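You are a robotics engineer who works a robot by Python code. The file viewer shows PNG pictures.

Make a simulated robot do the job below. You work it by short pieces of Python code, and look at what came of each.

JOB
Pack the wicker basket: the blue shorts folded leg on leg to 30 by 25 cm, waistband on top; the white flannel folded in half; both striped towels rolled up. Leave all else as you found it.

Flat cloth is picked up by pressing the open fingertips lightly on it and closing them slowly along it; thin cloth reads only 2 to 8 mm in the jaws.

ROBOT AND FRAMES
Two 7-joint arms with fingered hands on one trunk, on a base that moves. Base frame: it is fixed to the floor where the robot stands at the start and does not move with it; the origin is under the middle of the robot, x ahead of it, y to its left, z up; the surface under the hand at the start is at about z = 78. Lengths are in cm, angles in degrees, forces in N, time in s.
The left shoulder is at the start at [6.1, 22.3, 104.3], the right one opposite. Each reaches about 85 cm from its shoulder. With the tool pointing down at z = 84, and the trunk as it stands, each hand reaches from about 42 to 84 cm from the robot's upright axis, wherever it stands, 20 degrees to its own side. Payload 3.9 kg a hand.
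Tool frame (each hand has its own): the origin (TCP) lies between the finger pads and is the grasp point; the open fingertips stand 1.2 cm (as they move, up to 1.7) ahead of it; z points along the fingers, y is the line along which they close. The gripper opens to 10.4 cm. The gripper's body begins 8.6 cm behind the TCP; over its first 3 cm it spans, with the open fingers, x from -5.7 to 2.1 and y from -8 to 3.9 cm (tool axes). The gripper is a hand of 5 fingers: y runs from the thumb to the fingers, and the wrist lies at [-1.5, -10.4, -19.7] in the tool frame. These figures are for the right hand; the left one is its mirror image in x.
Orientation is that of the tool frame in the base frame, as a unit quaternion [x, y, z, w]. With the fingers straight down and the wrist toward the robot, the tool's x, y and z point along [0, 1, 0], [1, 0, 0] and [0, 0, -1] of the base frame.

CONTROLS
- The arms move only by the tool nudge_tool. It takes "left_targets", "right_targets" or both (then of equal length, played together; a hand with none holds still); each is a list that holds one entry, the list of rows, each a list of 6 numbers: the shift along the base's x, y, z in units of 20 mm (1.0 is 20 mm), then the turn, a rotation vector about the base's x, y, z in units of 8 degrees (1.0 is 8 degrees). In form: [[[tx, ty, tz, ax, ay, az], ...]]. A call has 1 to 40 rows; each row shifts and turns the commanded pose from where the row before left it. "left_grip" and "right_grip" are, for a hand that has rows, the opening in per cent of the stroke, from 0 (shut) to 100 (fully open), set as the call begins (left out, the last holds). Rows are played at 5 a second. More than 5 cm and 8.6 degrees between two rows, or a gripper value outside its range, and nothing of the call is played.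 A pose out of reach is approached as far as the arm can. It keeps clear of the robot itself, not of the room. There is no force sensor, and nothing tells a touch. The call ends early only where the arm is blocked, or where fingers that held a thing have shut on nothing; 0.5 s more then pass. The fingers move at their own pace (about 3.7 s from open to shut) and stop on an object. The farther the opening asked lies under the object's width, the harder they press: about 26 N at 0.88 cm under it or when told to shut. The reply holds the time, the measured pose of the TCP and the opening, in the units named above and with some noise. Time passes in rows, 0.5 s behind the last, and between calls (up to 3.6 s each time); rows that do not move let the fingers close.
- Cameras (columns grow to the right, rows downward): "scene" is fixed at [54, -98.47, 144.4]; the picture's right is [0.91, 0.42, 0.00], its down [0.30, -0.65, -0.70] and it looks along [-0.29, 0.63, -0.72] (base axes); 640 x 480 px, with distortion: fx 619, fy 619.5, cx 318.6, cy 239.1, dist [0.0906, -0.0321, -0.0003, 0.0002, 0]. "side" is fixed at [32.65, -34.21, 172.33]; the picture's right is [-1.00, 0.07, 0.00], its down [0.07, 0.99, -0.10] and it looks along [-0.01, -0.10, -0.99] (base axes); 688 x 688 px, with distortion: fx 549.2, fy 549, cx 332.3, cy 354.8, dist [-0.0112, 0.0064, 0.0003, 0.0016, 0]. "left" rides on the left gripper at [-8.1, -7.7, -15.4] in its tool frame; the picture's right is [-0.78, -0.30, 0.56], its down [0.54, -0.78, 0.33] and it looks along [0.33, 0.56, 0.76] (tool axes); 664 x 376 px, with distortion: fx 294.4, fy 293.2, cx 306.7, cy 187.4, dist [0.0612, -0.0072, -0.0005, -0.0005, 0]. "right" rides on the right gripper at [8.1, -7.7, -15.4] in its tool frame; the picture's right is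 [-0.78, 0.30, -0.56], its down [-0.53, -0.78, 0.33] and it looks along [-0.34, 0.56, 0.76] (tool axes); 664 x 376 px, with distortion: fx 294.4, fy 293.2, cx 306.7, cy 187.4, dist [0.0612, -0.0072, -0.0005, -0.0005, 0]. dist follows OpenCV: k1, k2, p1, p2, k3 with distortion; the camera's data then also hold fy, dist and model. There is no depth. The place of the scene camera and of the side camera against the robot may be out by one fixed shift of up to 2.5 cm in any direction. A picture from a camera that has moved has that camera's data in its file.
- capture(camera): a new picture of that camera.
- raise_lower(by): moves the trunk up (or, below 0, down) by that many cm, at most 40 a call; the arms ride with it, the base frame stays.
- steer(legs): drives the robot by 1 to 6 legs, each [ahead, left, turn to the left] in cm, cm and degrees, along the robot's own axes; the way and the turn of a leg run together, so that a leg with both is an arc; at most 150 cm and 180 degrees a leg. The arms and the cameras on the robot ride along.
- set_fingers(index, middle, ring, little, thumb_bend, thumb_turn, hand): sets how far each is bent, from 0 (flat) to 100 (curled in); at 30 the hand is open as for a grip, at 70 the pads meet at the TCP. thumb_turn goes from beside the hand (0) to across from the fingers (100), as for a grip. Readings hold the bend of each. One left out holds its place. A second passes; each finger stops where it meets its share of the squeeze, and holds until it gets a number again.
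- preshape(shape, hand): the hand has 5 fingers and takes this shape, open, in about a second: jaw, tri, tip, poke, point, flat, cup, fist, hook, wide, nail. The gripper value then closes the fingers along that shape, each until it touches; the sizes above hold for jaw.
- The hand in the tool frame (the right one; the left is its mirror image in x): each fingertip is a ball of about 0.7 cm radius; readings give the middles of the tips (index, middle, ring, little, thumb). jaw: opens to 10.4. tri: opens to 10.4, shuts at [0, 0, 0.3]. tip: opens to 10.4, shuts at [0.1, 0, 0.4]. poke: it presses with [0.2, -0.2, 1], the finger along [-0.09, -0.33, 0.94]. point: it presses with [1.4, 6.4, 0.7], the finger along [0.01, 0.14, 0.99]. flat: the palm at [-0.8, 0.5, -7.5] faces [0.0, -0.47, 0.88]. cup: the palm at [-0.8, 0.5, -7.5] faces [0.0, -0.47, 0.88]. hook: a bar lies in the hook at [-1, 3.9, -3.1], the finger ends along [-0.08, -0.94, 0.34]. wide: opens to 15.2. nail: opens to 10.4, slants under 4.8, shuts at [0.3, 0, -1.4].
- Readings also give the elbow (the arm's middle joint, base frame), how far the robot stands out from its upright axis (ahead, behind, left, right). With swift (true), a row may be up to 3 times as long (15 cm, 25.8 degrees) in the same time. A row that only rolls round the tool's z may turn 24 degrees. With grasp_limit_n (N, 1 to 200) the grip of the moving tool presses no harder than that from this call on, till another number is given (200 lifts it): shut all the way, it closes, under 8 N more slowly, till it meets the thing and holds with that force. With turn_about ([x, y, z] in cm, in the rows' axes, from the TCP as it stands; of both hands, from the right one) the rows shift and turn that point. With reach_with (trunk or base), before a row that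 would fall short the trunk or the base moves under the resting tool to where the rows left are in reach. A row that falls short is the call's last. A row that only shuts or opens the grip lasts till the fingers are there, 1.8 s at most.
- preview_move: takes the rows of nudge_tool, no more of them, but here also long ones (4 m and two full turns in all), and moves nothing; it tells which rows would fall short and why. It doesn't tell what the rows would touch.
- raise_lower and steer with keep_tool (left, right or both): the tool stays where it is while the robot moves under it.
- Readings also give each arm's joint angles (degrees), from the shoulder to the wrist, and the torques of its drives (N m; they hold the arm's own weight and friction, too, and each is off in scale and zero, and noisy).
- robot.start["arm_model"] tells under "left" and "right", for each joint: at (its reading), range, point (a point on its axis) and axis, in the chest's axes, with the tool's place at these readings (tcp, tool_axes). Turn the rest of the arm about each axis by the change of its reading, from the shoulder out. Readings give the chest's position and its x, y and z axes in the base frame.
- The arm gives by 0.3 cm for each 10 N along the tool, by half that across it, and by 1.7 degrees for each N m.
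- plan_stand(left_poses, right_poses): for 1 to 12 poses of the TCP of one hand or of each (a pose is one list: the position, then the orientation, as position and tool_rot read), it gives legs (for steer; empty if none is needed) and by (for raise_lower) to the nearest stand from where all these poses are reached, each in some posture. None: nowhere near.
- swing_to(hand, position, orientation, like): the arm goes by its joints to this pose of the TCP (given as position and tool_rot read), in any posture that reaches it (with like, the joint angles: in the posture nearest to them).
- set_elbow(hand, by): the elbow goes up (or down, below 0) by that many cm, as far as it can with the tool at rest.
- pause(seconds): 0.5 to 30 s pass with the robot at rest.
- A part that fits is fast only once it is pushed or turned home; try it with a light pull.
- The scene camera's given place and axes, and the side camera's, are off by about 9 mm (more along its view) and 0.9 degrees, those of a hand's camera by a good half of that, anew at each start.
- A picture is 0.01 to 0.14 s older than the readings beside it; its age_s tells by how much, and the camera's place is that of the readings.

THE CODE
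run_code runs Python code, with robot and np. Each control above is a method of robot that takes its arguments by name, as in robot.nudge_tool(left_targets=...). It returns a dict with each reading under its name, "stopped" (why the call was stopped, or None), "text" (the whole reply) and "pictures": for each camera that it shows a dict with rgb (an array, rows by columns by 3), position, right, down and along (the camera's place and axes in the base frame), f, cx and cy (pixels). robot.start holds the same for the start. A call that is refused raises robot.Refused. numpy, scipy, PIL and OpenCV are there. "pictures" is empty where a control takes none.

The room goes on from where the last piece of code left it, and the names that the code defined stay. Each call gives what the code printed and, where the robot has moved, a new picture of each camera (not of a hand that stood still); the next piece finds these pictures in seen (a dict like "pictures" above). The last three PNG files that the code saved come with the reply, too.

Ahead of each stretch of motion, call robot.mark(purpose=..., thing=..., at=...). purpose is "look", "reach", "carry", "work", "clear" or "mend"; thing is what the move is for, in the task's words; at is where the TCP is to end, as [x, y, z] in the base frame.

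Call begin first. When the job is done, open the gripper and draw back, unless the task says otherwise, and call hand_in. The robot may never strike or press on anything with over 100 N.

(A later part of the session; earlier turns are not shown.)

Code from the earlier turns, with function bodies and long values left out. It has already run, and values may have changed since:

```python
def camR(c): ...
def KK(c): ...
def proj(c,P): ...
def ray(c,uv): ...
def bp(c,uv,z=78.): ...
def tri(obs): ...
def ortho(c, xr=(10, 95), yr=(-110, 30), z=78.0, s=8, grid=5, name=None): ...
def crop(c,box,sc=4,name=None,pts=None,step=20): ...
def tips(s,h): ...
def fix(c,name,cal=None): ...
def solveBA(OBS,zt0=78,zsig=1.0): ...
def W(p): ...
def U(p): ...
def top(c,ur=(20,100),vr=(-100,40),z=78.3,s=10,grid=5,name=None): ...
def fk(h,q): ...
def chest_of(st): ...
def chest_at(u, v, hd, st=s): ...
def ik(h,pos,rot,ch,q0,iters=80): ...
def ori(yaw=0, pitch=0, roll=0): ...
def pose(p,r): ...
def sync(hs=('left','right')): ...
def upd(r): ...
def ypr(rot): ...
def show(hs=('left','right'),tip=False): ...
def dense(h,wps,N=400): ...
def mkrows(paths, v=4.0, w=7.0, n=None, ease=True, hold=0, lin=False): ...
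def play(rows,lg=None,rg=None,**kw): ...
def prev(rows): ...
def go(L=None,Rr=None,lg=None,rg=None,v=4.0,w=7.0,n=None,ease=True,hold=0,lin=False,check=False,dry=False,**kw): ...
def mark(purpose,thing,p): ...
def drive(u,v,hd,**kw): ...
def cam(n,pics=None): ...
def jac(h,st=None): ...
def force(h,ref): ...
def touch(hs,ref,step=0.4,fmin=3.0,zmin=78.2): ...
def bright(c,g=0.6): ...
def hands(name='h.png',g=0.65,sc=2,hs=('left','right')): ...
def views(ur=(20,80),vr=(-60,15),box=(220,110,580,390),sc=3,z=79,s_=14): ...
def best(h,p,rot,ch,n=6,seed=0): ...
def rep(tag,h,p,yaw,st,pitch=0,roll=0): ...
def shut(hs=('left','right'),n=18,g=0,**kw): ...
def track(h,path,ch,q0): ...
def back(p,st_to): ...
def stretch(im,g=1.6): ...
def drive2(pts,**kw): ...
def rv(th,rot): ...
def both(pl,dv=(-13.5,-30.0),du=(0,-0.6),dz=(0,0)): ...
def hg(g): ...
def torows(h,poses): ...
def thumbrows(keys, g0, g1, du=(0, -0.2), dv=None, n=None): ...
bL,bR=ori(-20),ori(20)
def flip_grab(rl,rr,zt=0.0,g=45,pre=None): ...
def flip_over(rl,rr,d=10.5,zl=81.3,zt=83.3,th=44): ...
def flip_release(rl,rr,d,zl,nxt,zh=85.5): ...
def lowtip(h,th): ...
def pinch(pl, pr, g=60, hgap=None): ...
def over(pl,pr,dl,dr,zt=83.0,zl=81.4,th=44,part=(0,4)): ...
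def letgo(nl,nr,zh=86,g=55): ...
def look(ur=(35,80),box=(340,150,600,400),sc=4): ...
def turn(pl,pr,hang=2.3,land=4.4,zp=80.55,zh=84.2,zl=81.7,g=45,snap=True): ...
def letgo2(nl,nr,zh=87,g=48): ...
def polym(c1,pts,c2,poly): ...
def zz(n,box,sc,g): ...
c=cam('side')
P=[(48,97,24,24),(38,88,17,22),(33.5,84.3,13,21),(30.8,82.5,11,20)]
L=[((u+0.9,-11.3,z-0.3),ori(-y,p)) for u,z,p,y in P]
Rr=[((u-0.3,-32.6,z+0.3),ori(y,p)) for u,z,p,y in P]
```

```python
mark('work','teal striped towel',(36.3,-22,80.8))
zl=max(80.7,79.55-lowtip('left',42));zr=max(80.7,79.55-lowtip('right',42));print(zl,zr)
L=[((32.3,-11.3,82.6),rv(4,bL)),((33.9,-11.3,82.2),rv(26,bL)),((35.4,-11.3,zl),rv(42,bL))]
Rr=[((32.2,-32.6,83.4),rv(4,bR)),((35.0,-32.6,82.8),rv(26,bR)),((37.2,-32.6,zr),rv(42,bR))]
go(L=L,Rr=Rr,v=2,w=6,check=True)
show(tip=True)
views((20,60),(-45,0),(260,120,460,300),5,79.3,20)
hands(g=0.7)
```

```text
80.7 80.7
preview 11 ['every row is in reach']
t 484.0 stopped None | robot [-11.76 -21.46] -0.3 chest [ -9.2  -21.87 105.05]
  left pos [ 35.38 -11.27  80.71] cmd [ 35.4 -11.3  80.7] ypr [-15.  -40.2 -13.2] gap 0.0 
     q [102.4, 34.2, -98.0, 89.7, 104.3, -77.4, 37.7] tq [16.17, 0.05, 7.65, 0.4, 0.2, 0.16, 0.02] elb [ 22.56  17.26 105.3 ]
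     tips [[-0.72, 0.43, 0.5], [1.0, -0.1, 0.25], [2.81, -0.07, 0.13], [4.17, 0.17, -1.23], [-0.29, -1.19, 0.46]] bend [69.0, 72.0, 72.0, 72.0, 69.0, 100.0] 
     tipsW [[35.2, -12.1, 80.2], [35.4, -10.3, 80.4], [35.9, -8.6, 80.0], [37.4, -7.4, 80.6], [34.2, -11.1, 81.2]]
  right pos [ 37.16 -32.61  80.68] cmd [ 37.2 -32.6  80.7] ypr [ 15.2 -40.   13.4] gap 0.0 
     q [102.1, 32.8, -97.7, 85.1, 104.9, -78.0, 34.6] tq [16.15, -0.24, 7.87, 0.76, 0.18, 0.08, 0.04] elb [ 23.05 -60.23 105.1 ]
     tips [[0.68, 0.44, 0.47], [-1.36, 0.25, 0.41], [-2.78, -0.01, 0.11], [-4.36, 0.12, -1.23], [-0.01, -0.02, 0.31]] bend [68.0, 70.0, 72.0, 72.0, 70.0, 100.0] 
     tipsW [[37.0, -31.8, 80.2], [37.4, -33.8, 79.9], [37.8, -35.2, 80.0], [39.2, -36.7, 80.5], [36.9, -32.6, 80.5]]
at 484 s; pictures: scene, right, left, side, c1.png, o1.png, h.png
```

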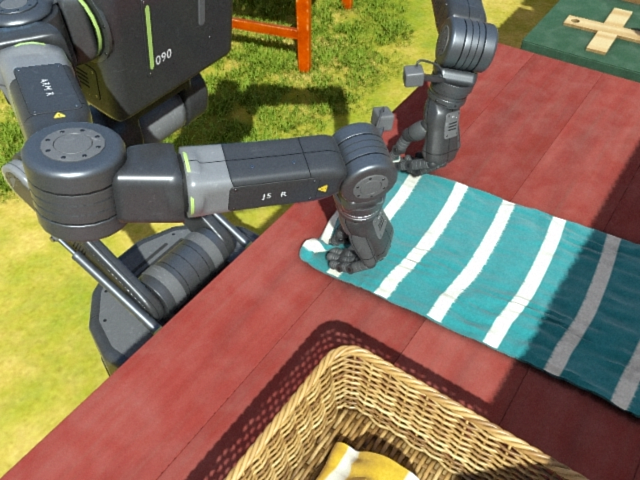

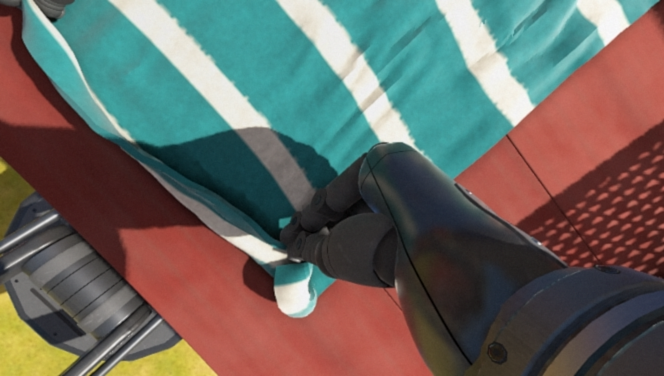

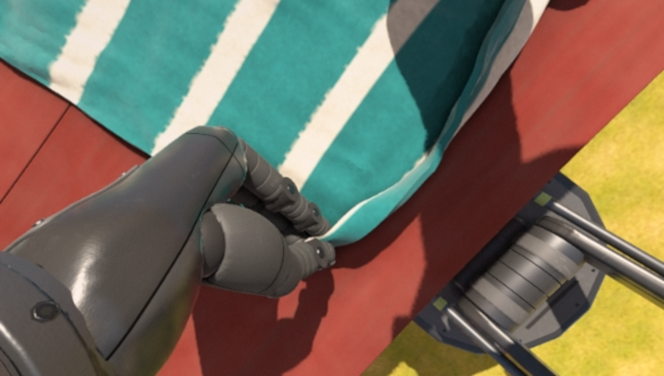

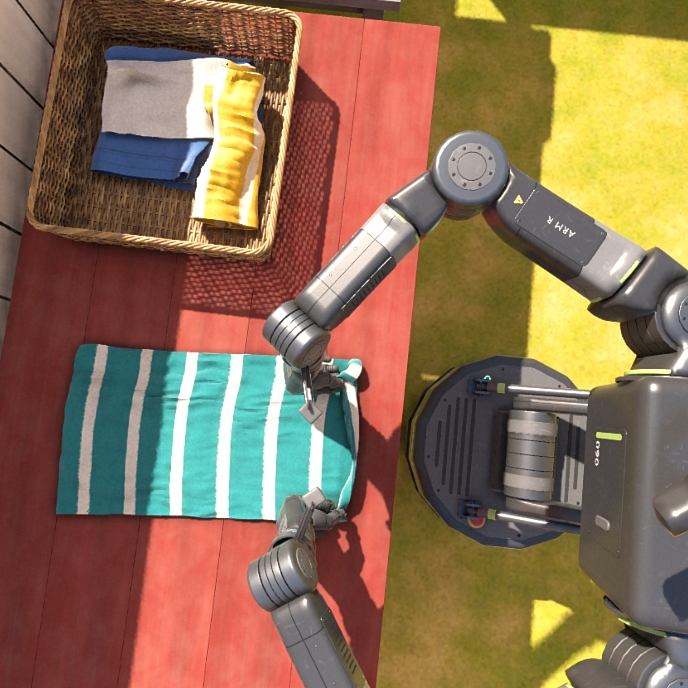

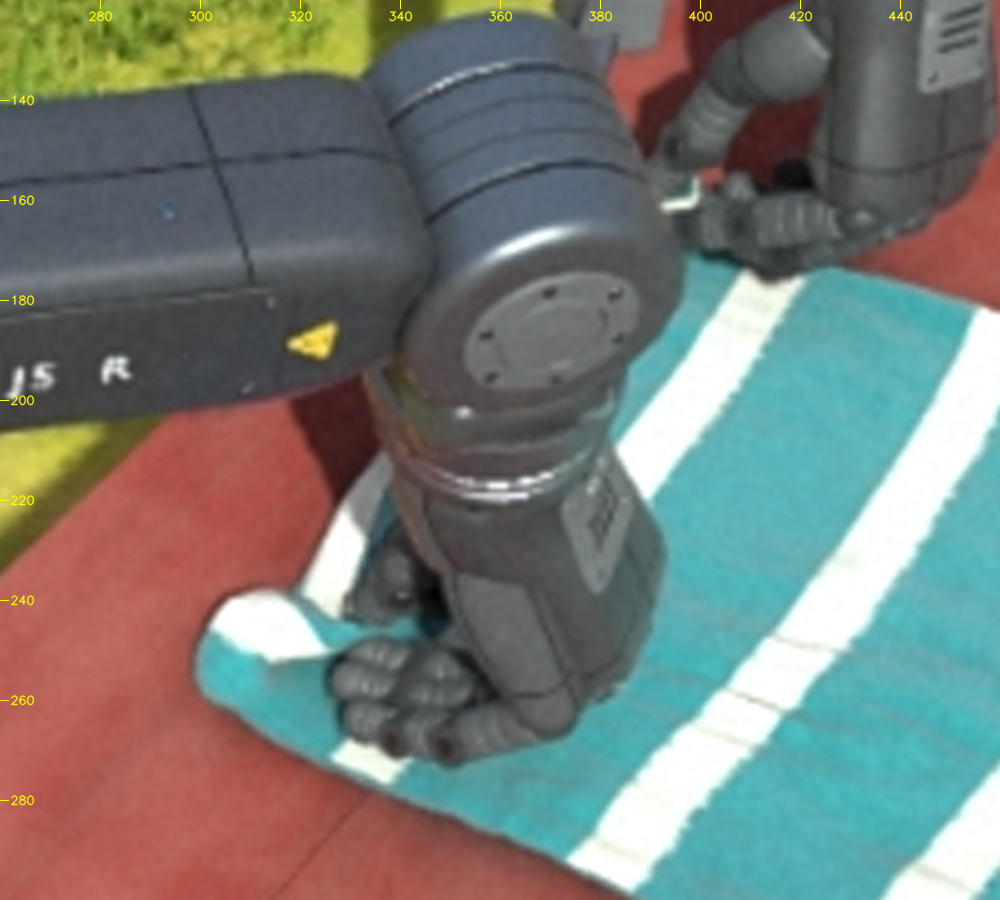

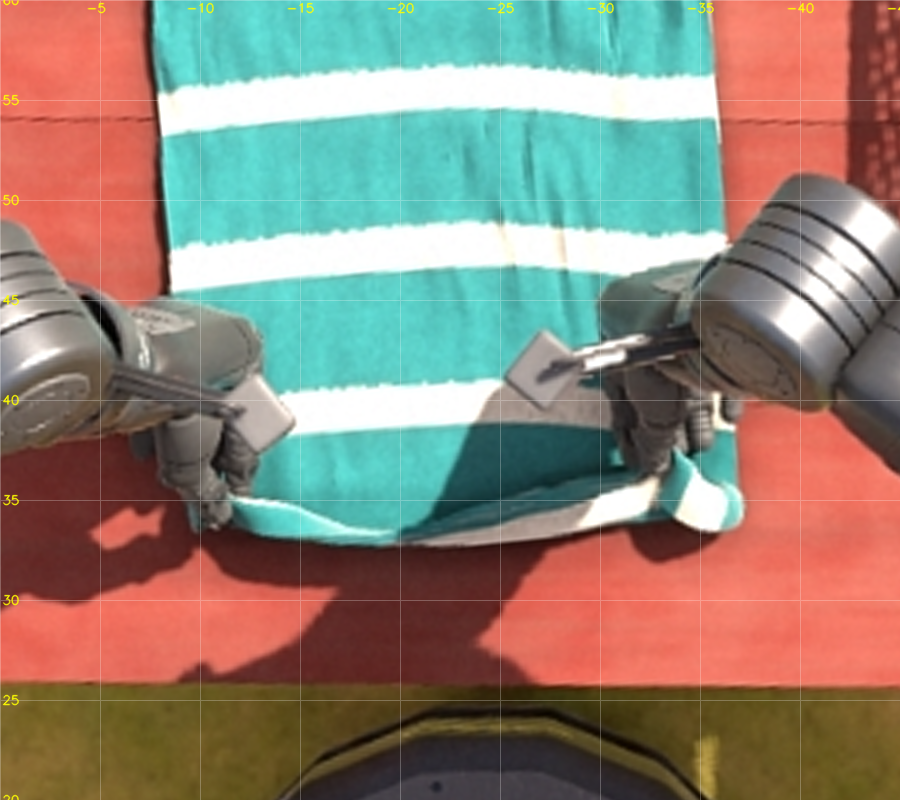

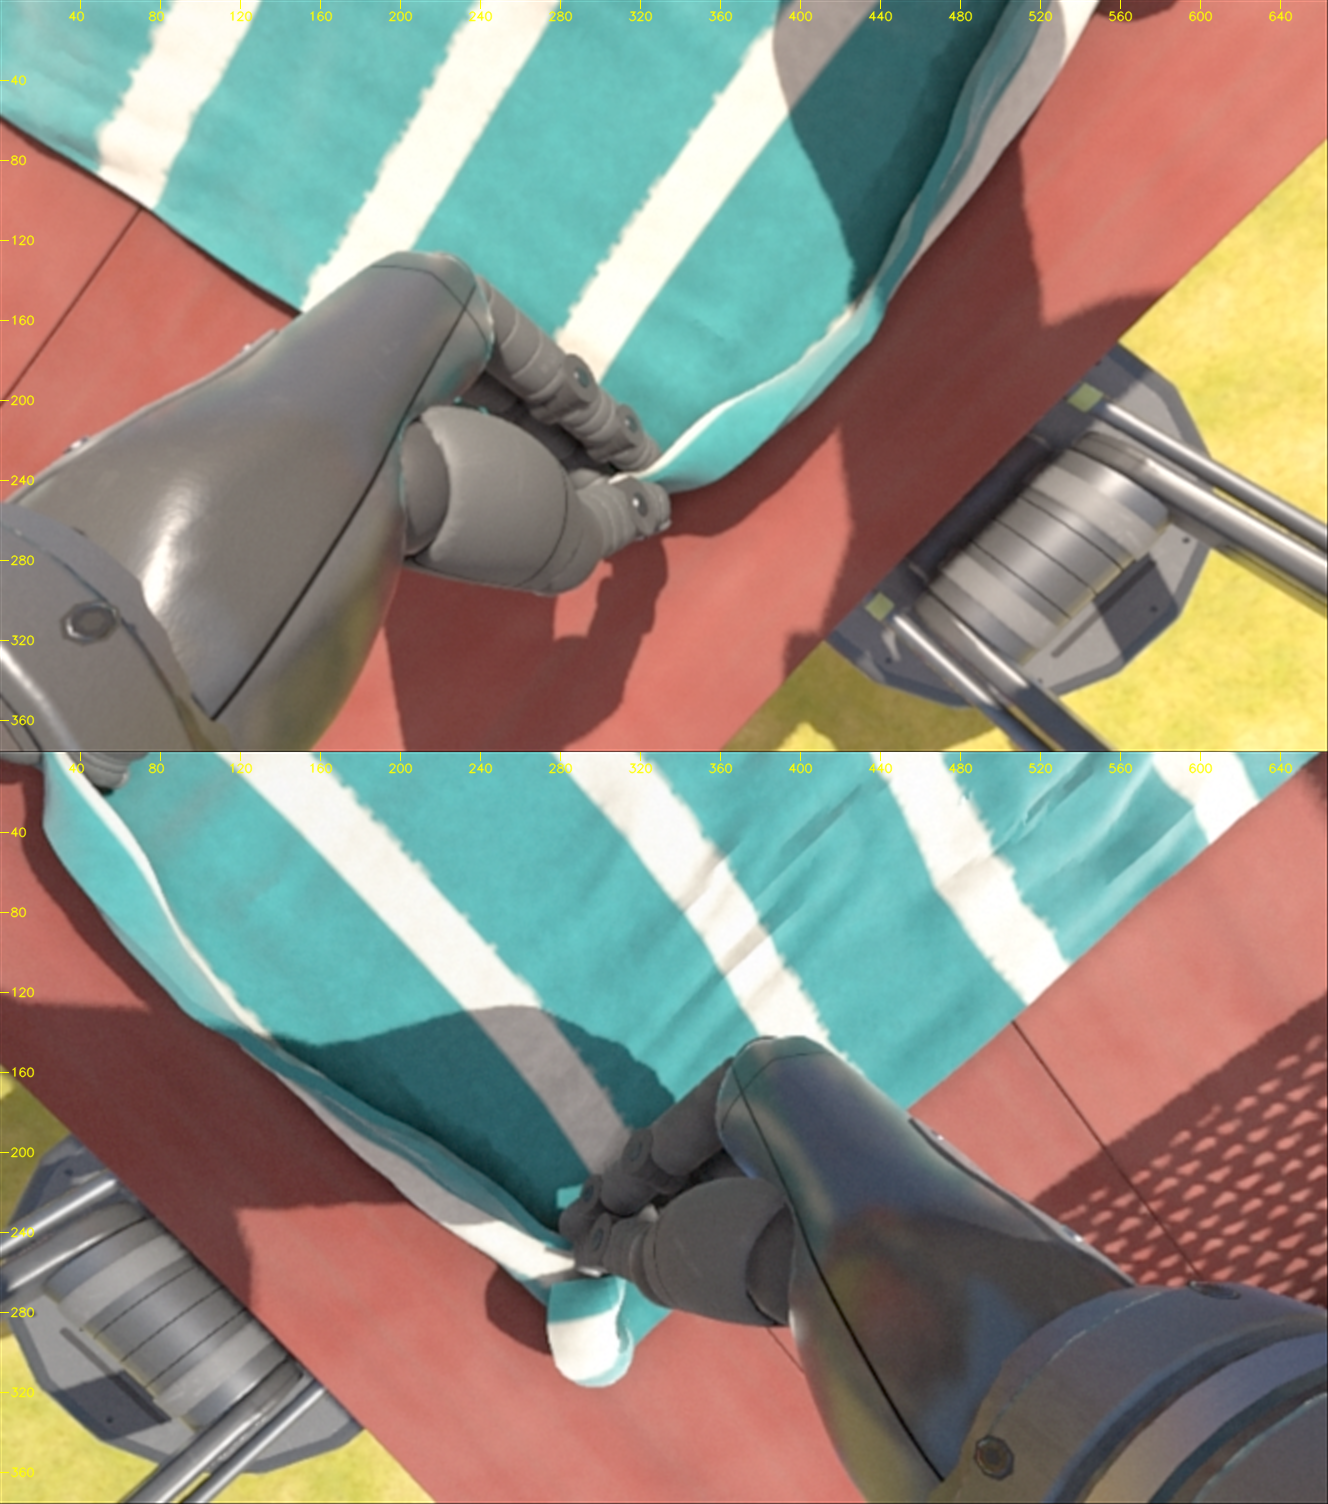

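```python
mark('work','teal striped towel',(39.8,-22,80.6))
L=[((37.5,-11.1,81.1),rv(44,bL)),((39.5,-10.9,80.6),rv(45,bL))]
Rr=[((38.8,-32.6,81.1),rv(44,bR)),((40.2,-32.6,80.6),rv(45,bR))]
go(L=L,Rr=Rr,v=1.2,w=6,check=True)
views((20,60),(-45,0),(260,120,460,300),5,79.3,20)
hands(g=0.7)
```

```text
preview 5 ['every row is in reach']
at 485 s; pictures: scene, right, left, side, c1.png, o1.png, h.png
```

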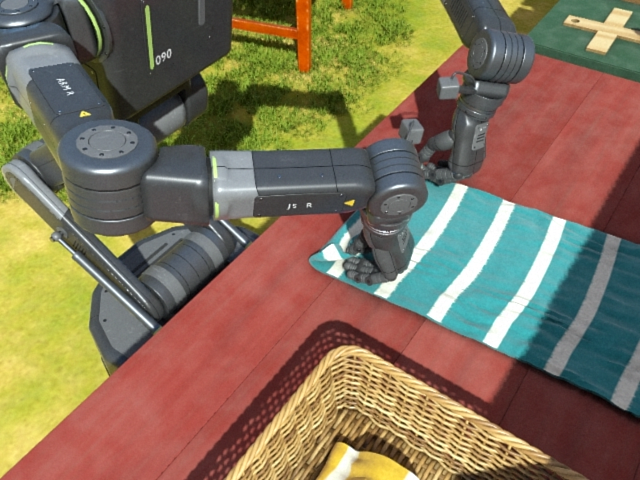

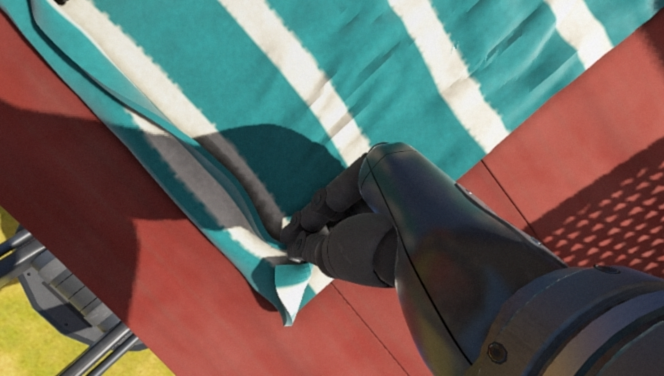

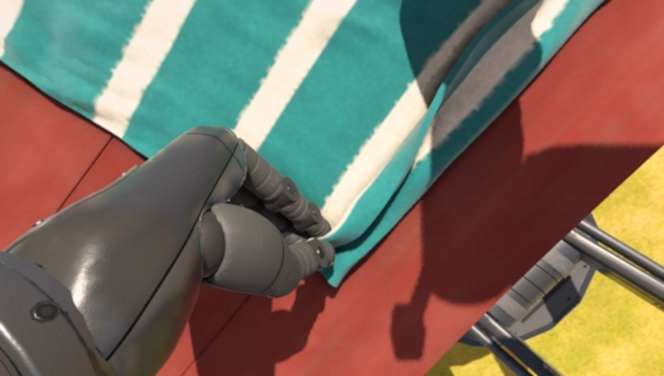

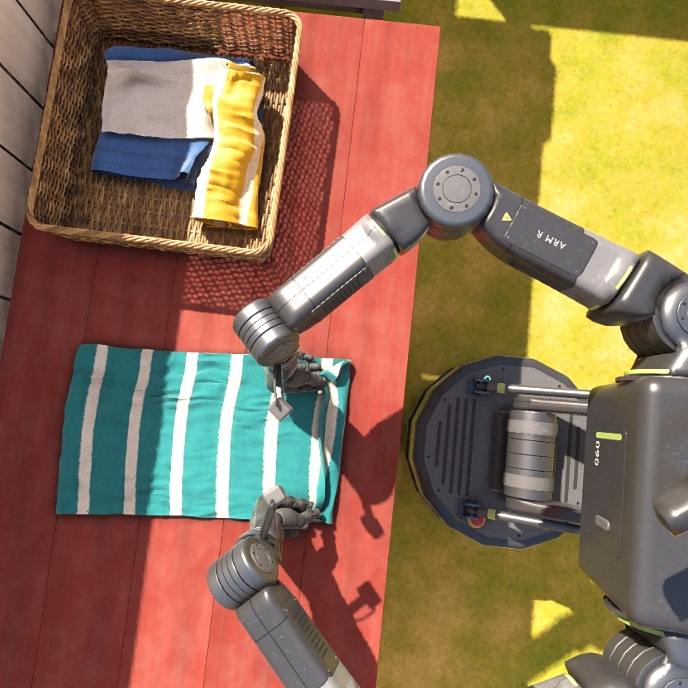

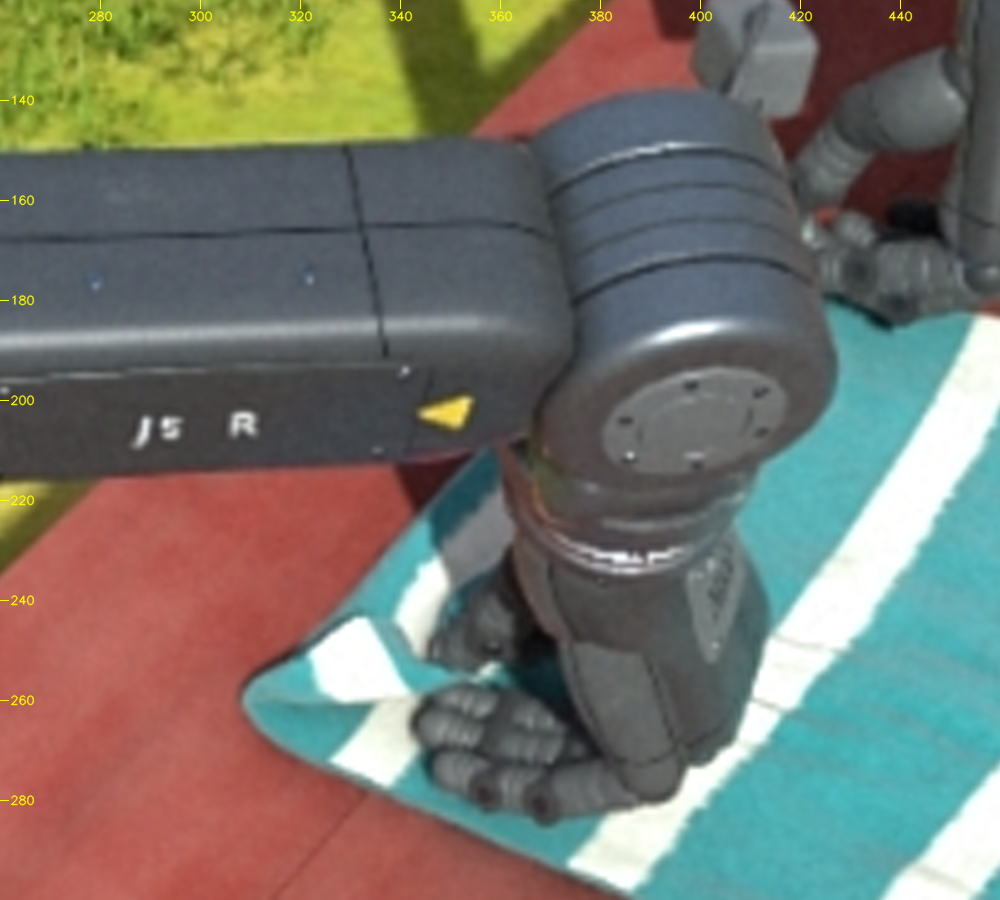

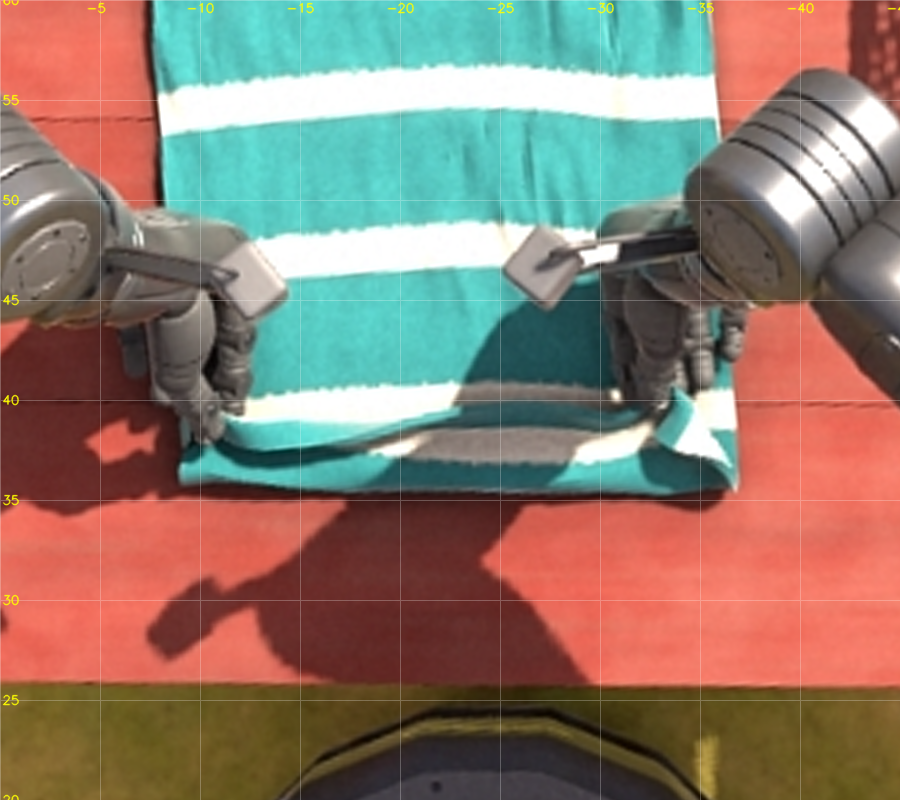

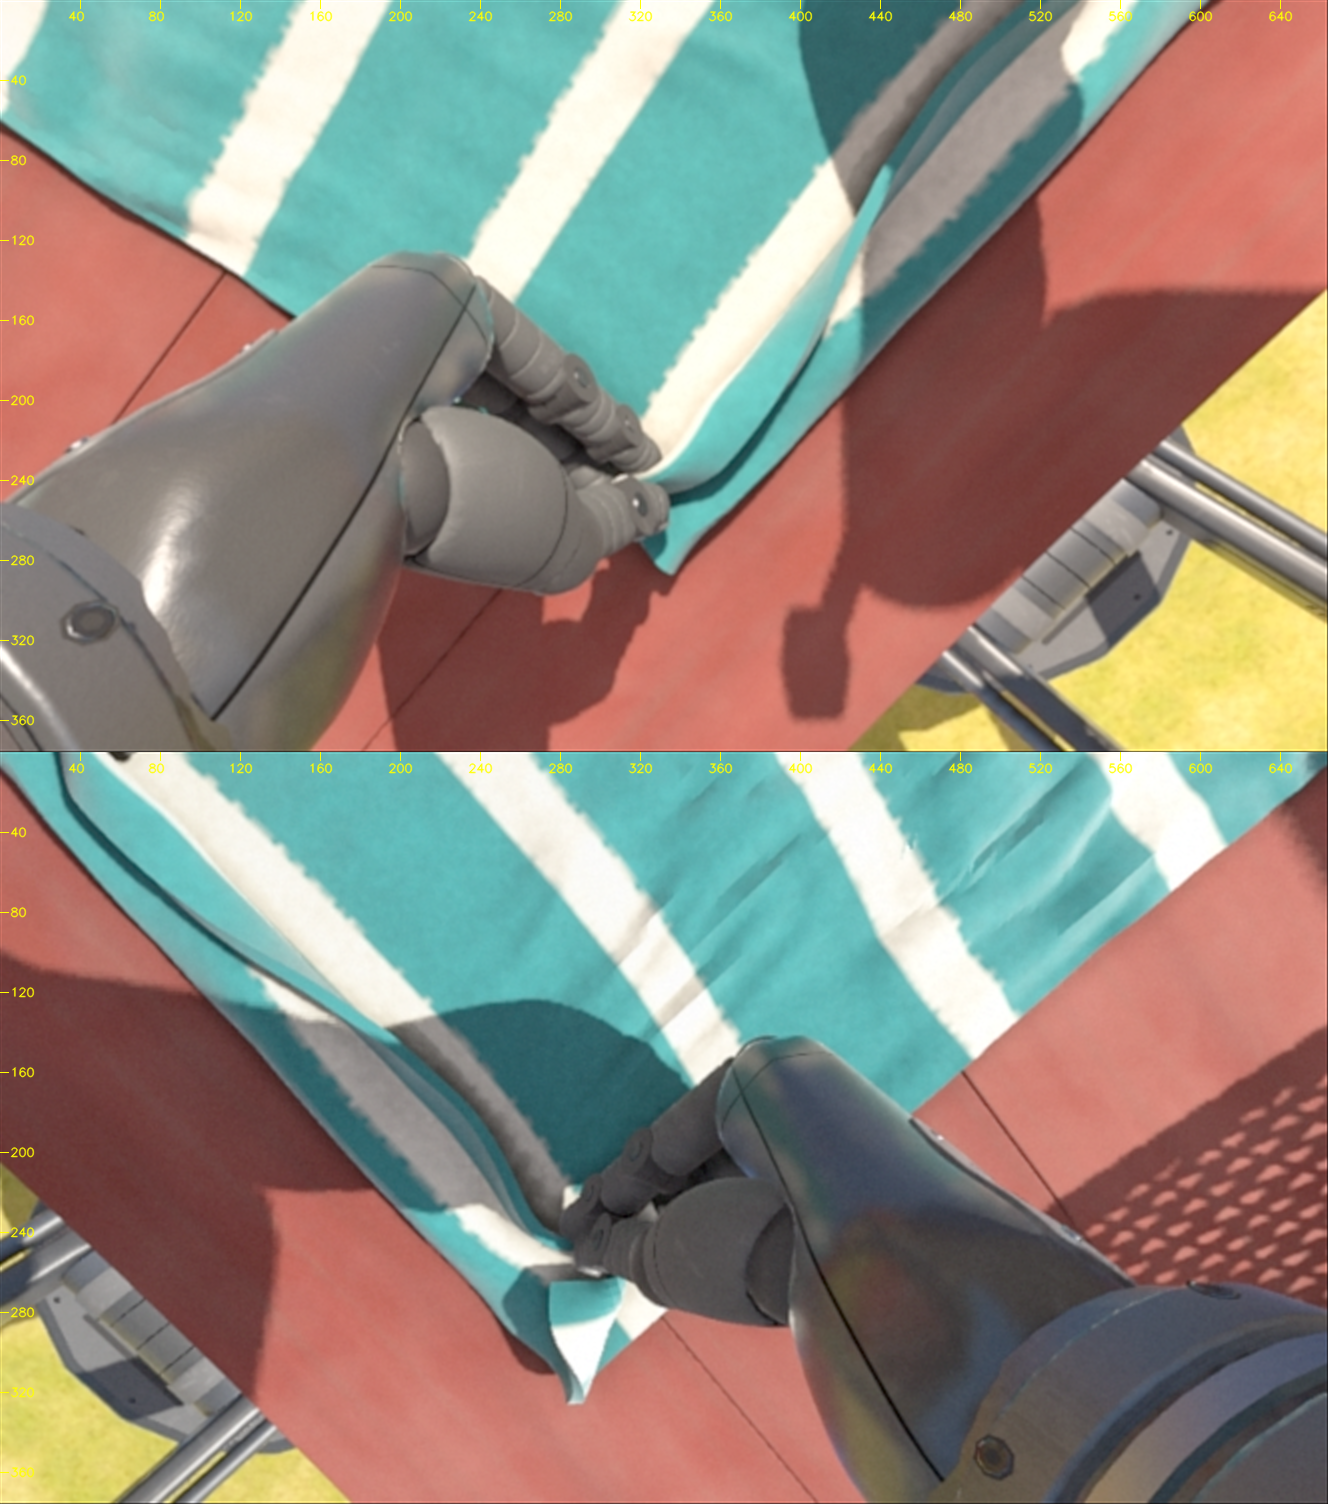

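```python
mark('clear','teal striped towel',(38,-22.7,86))
DV=(-15.0,-30.3)
L=[((39.9,-10.9,80.8),rv(38,bL)),((40.8,-10.9,80.8),rv(28,bL)),((42.3,-11.0,81.4),rv(20,bL)),((42.3,-12,84),rv(6,bL)),((38,DV[0],86),rv(-15,bL))]
Rr=[((40.6,-32.6,80.8),rv(38,bR)),((41.4,-32.6,80.8),rv(28,bR)),((42.6,-32.5,81.4),rv(20,bR)),((42.5,-32,84),rv(6,bR)),((38,DV[1],86),rv(-15,bR))]
go(L=L,Rr=Rr,lg=45,rg=45,v=1.4,w=5,check=True)
views((20,60),(-45,0),(280,140,480,300),5,79.3,20)
hands(g=0.8)
```

```text
preview 14 ['every row is in reach']
at 489 s; pictures: scene, right, left, side, c1.png, o1.png, h.png
```

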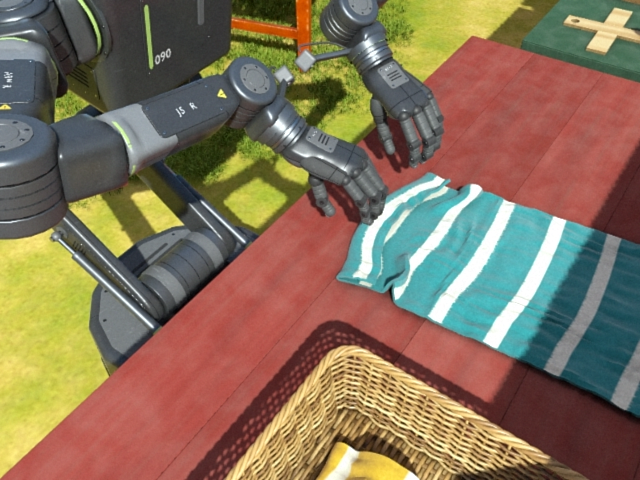

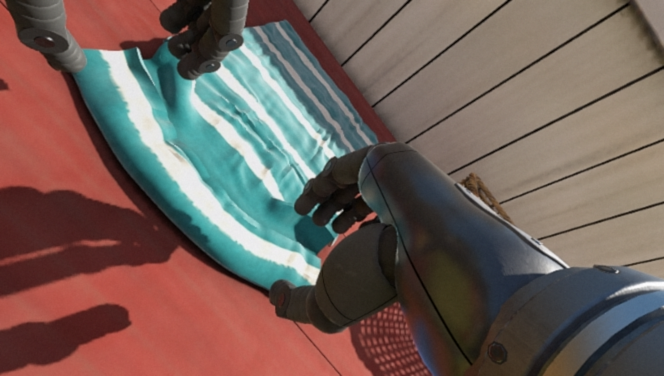

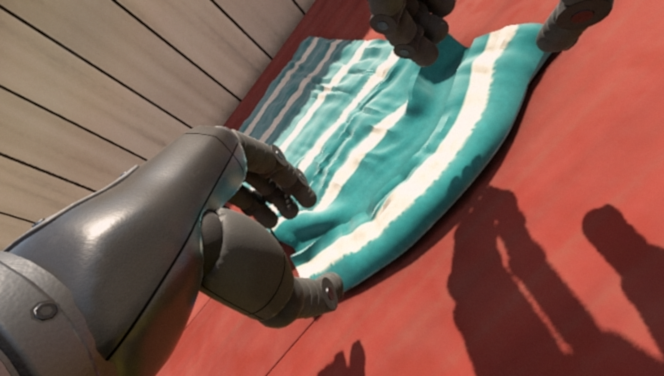

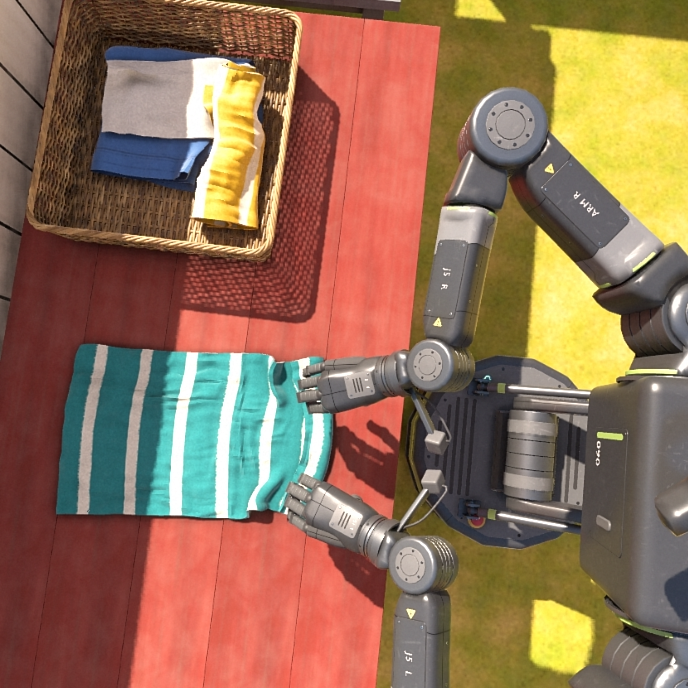

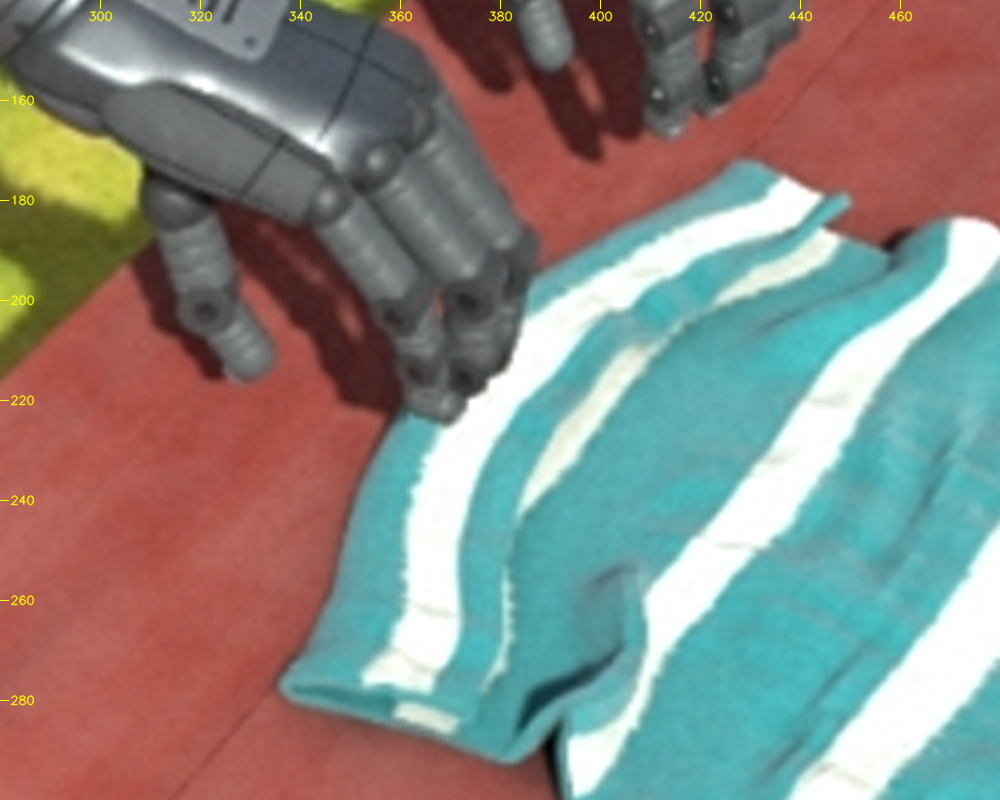

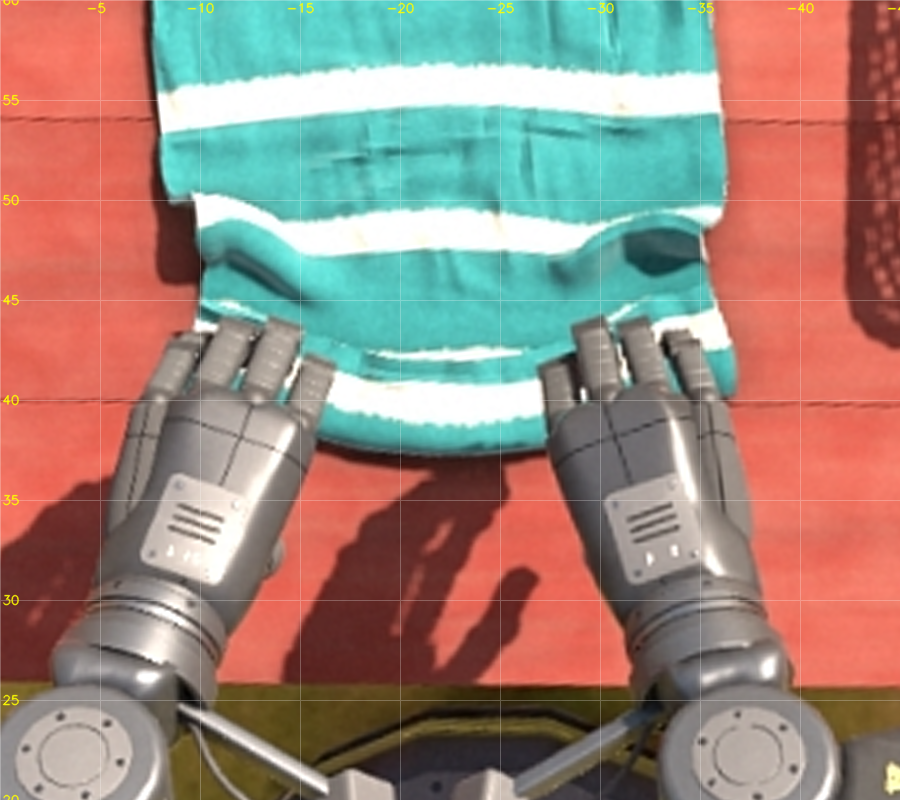

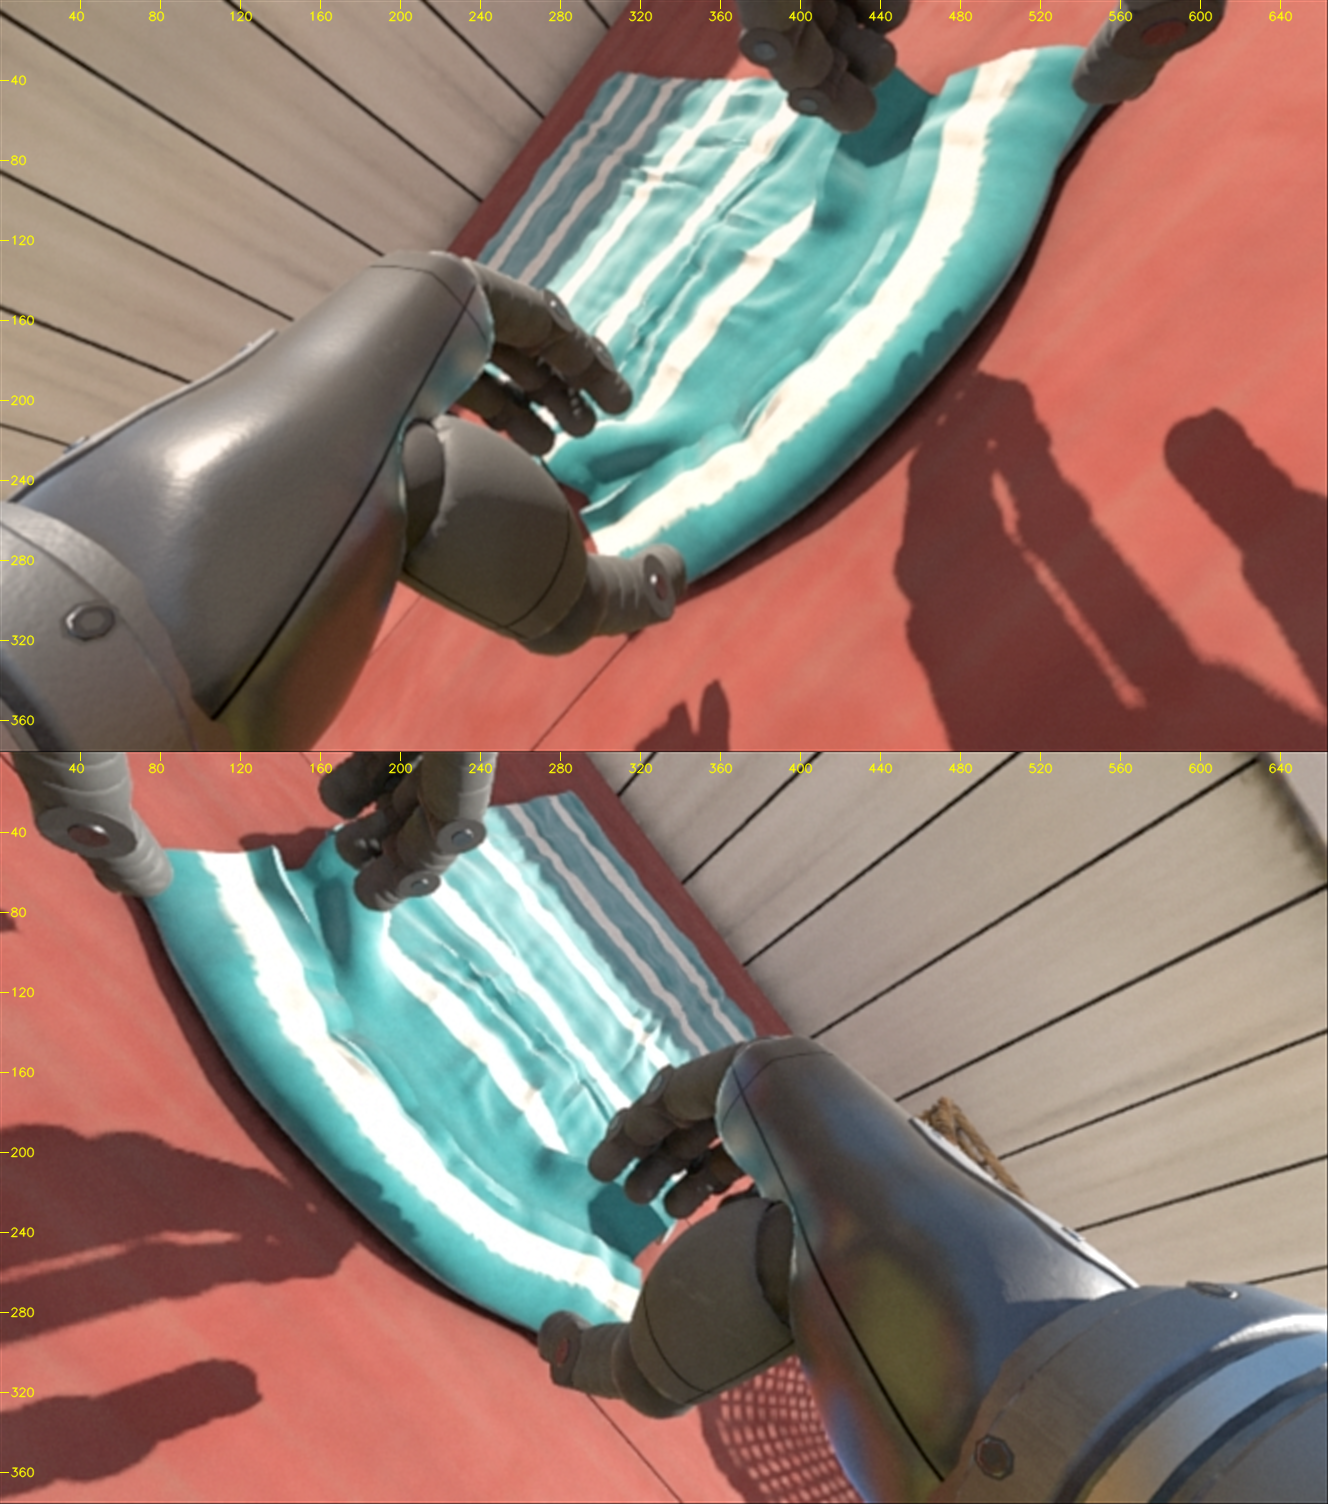

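```python
DV=(-13.5,-32.0)
mark('work','teal striped towel',(40.3,-22.7,79.9))
pinch(40.4,40.3,g=45)
show(tip=True)
go(**both([(-1.8,80.3,-18),(-3.4,81.0,-12)],dv=DV,du=(40.2,40.5)),v=1.3,w=5,check=True)
views((20,60),(-45,0),(280,140,480,300),5,79.3,20)
hands(g=0.8)
```

```text
preview 4 ['every row is in reach']
bend [69.0, 72.0, 72.0, 72.0, 70.0, 100.0] [71.0, 71.0, 72.0, 72.0, 70.0, 100.0] low at 44: -0.6885103828934037 -0.6220578993022435
t 495.0 stopped None | robot [-11.76 -21.46] -0.3 chest [ -9.39 -21.89 105.07]
  left pos [ 40.36 -13.53  79.91] cmd [ 40.4  -13.5   79.85] ypr [-18.9  18.7   6.6] gap 0.0 
     q [98.7, 40.8, -107.1, 124.5, 19.9, -66.4, 83.5] tq [12.64, 0.67, 6.6, 0.77, -0.82, -0.04, 0.03] elb [ 20.35  20.41 103.2 ]
     tips [[-0.69, 0.3, 0.36], [1.14, -0.02, 0.43], [2.7, 0.05, 0.02], [4.23, 0.26, -1.22], [0.09, -0.13, 0.32]] bend [69.0, 72.0, 72.0, 72.0, 70.0, 100.0] 
     tipsW [[40.5, -14.3, 79.6], [40.9, -12.4, 79.6], [41.3, -11.0, 80.2], [41.5, -9.6, 81.6], [40.4, -13.4, 79.6]]
  right pos [ 40.28 -32.06  79.84] cmd [ 40.3  -32.    79.85] ypr [19.  18.9 -6.8] gap 0.0 
     q [98.5, 44.5, -107.3, 125.7, 19.0, -64.5, 82.2] tq [11.83, -0.43, 6.72, 1.11, -0.93, -0.06, 0.0] elb [ 19.08 -65.74 103.2 ]
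     tips [[0.76, 0.06, 0.36], [-0.92, 0.01, 0.4], [-2.75, -0.07, 0.02], [-4.33, 0.15, -1.22], [-0.12, -0.29, 0.26]] bend [71.0, 71.0, 72.0, 72.0, 70.0, 100.0] 
     tipsW [[40.2, -31.3, 79.4], [40.7, -32.9, 79.6], [41.1, -34.7, 80.1], [41.4, -36.1, 81.5], [40.2, -32.3, 79.5]]
preview 4 ['every row is in reach']
at 498 s; pictures: scene, right, left, side, c1.png, o1.png, h.png
```

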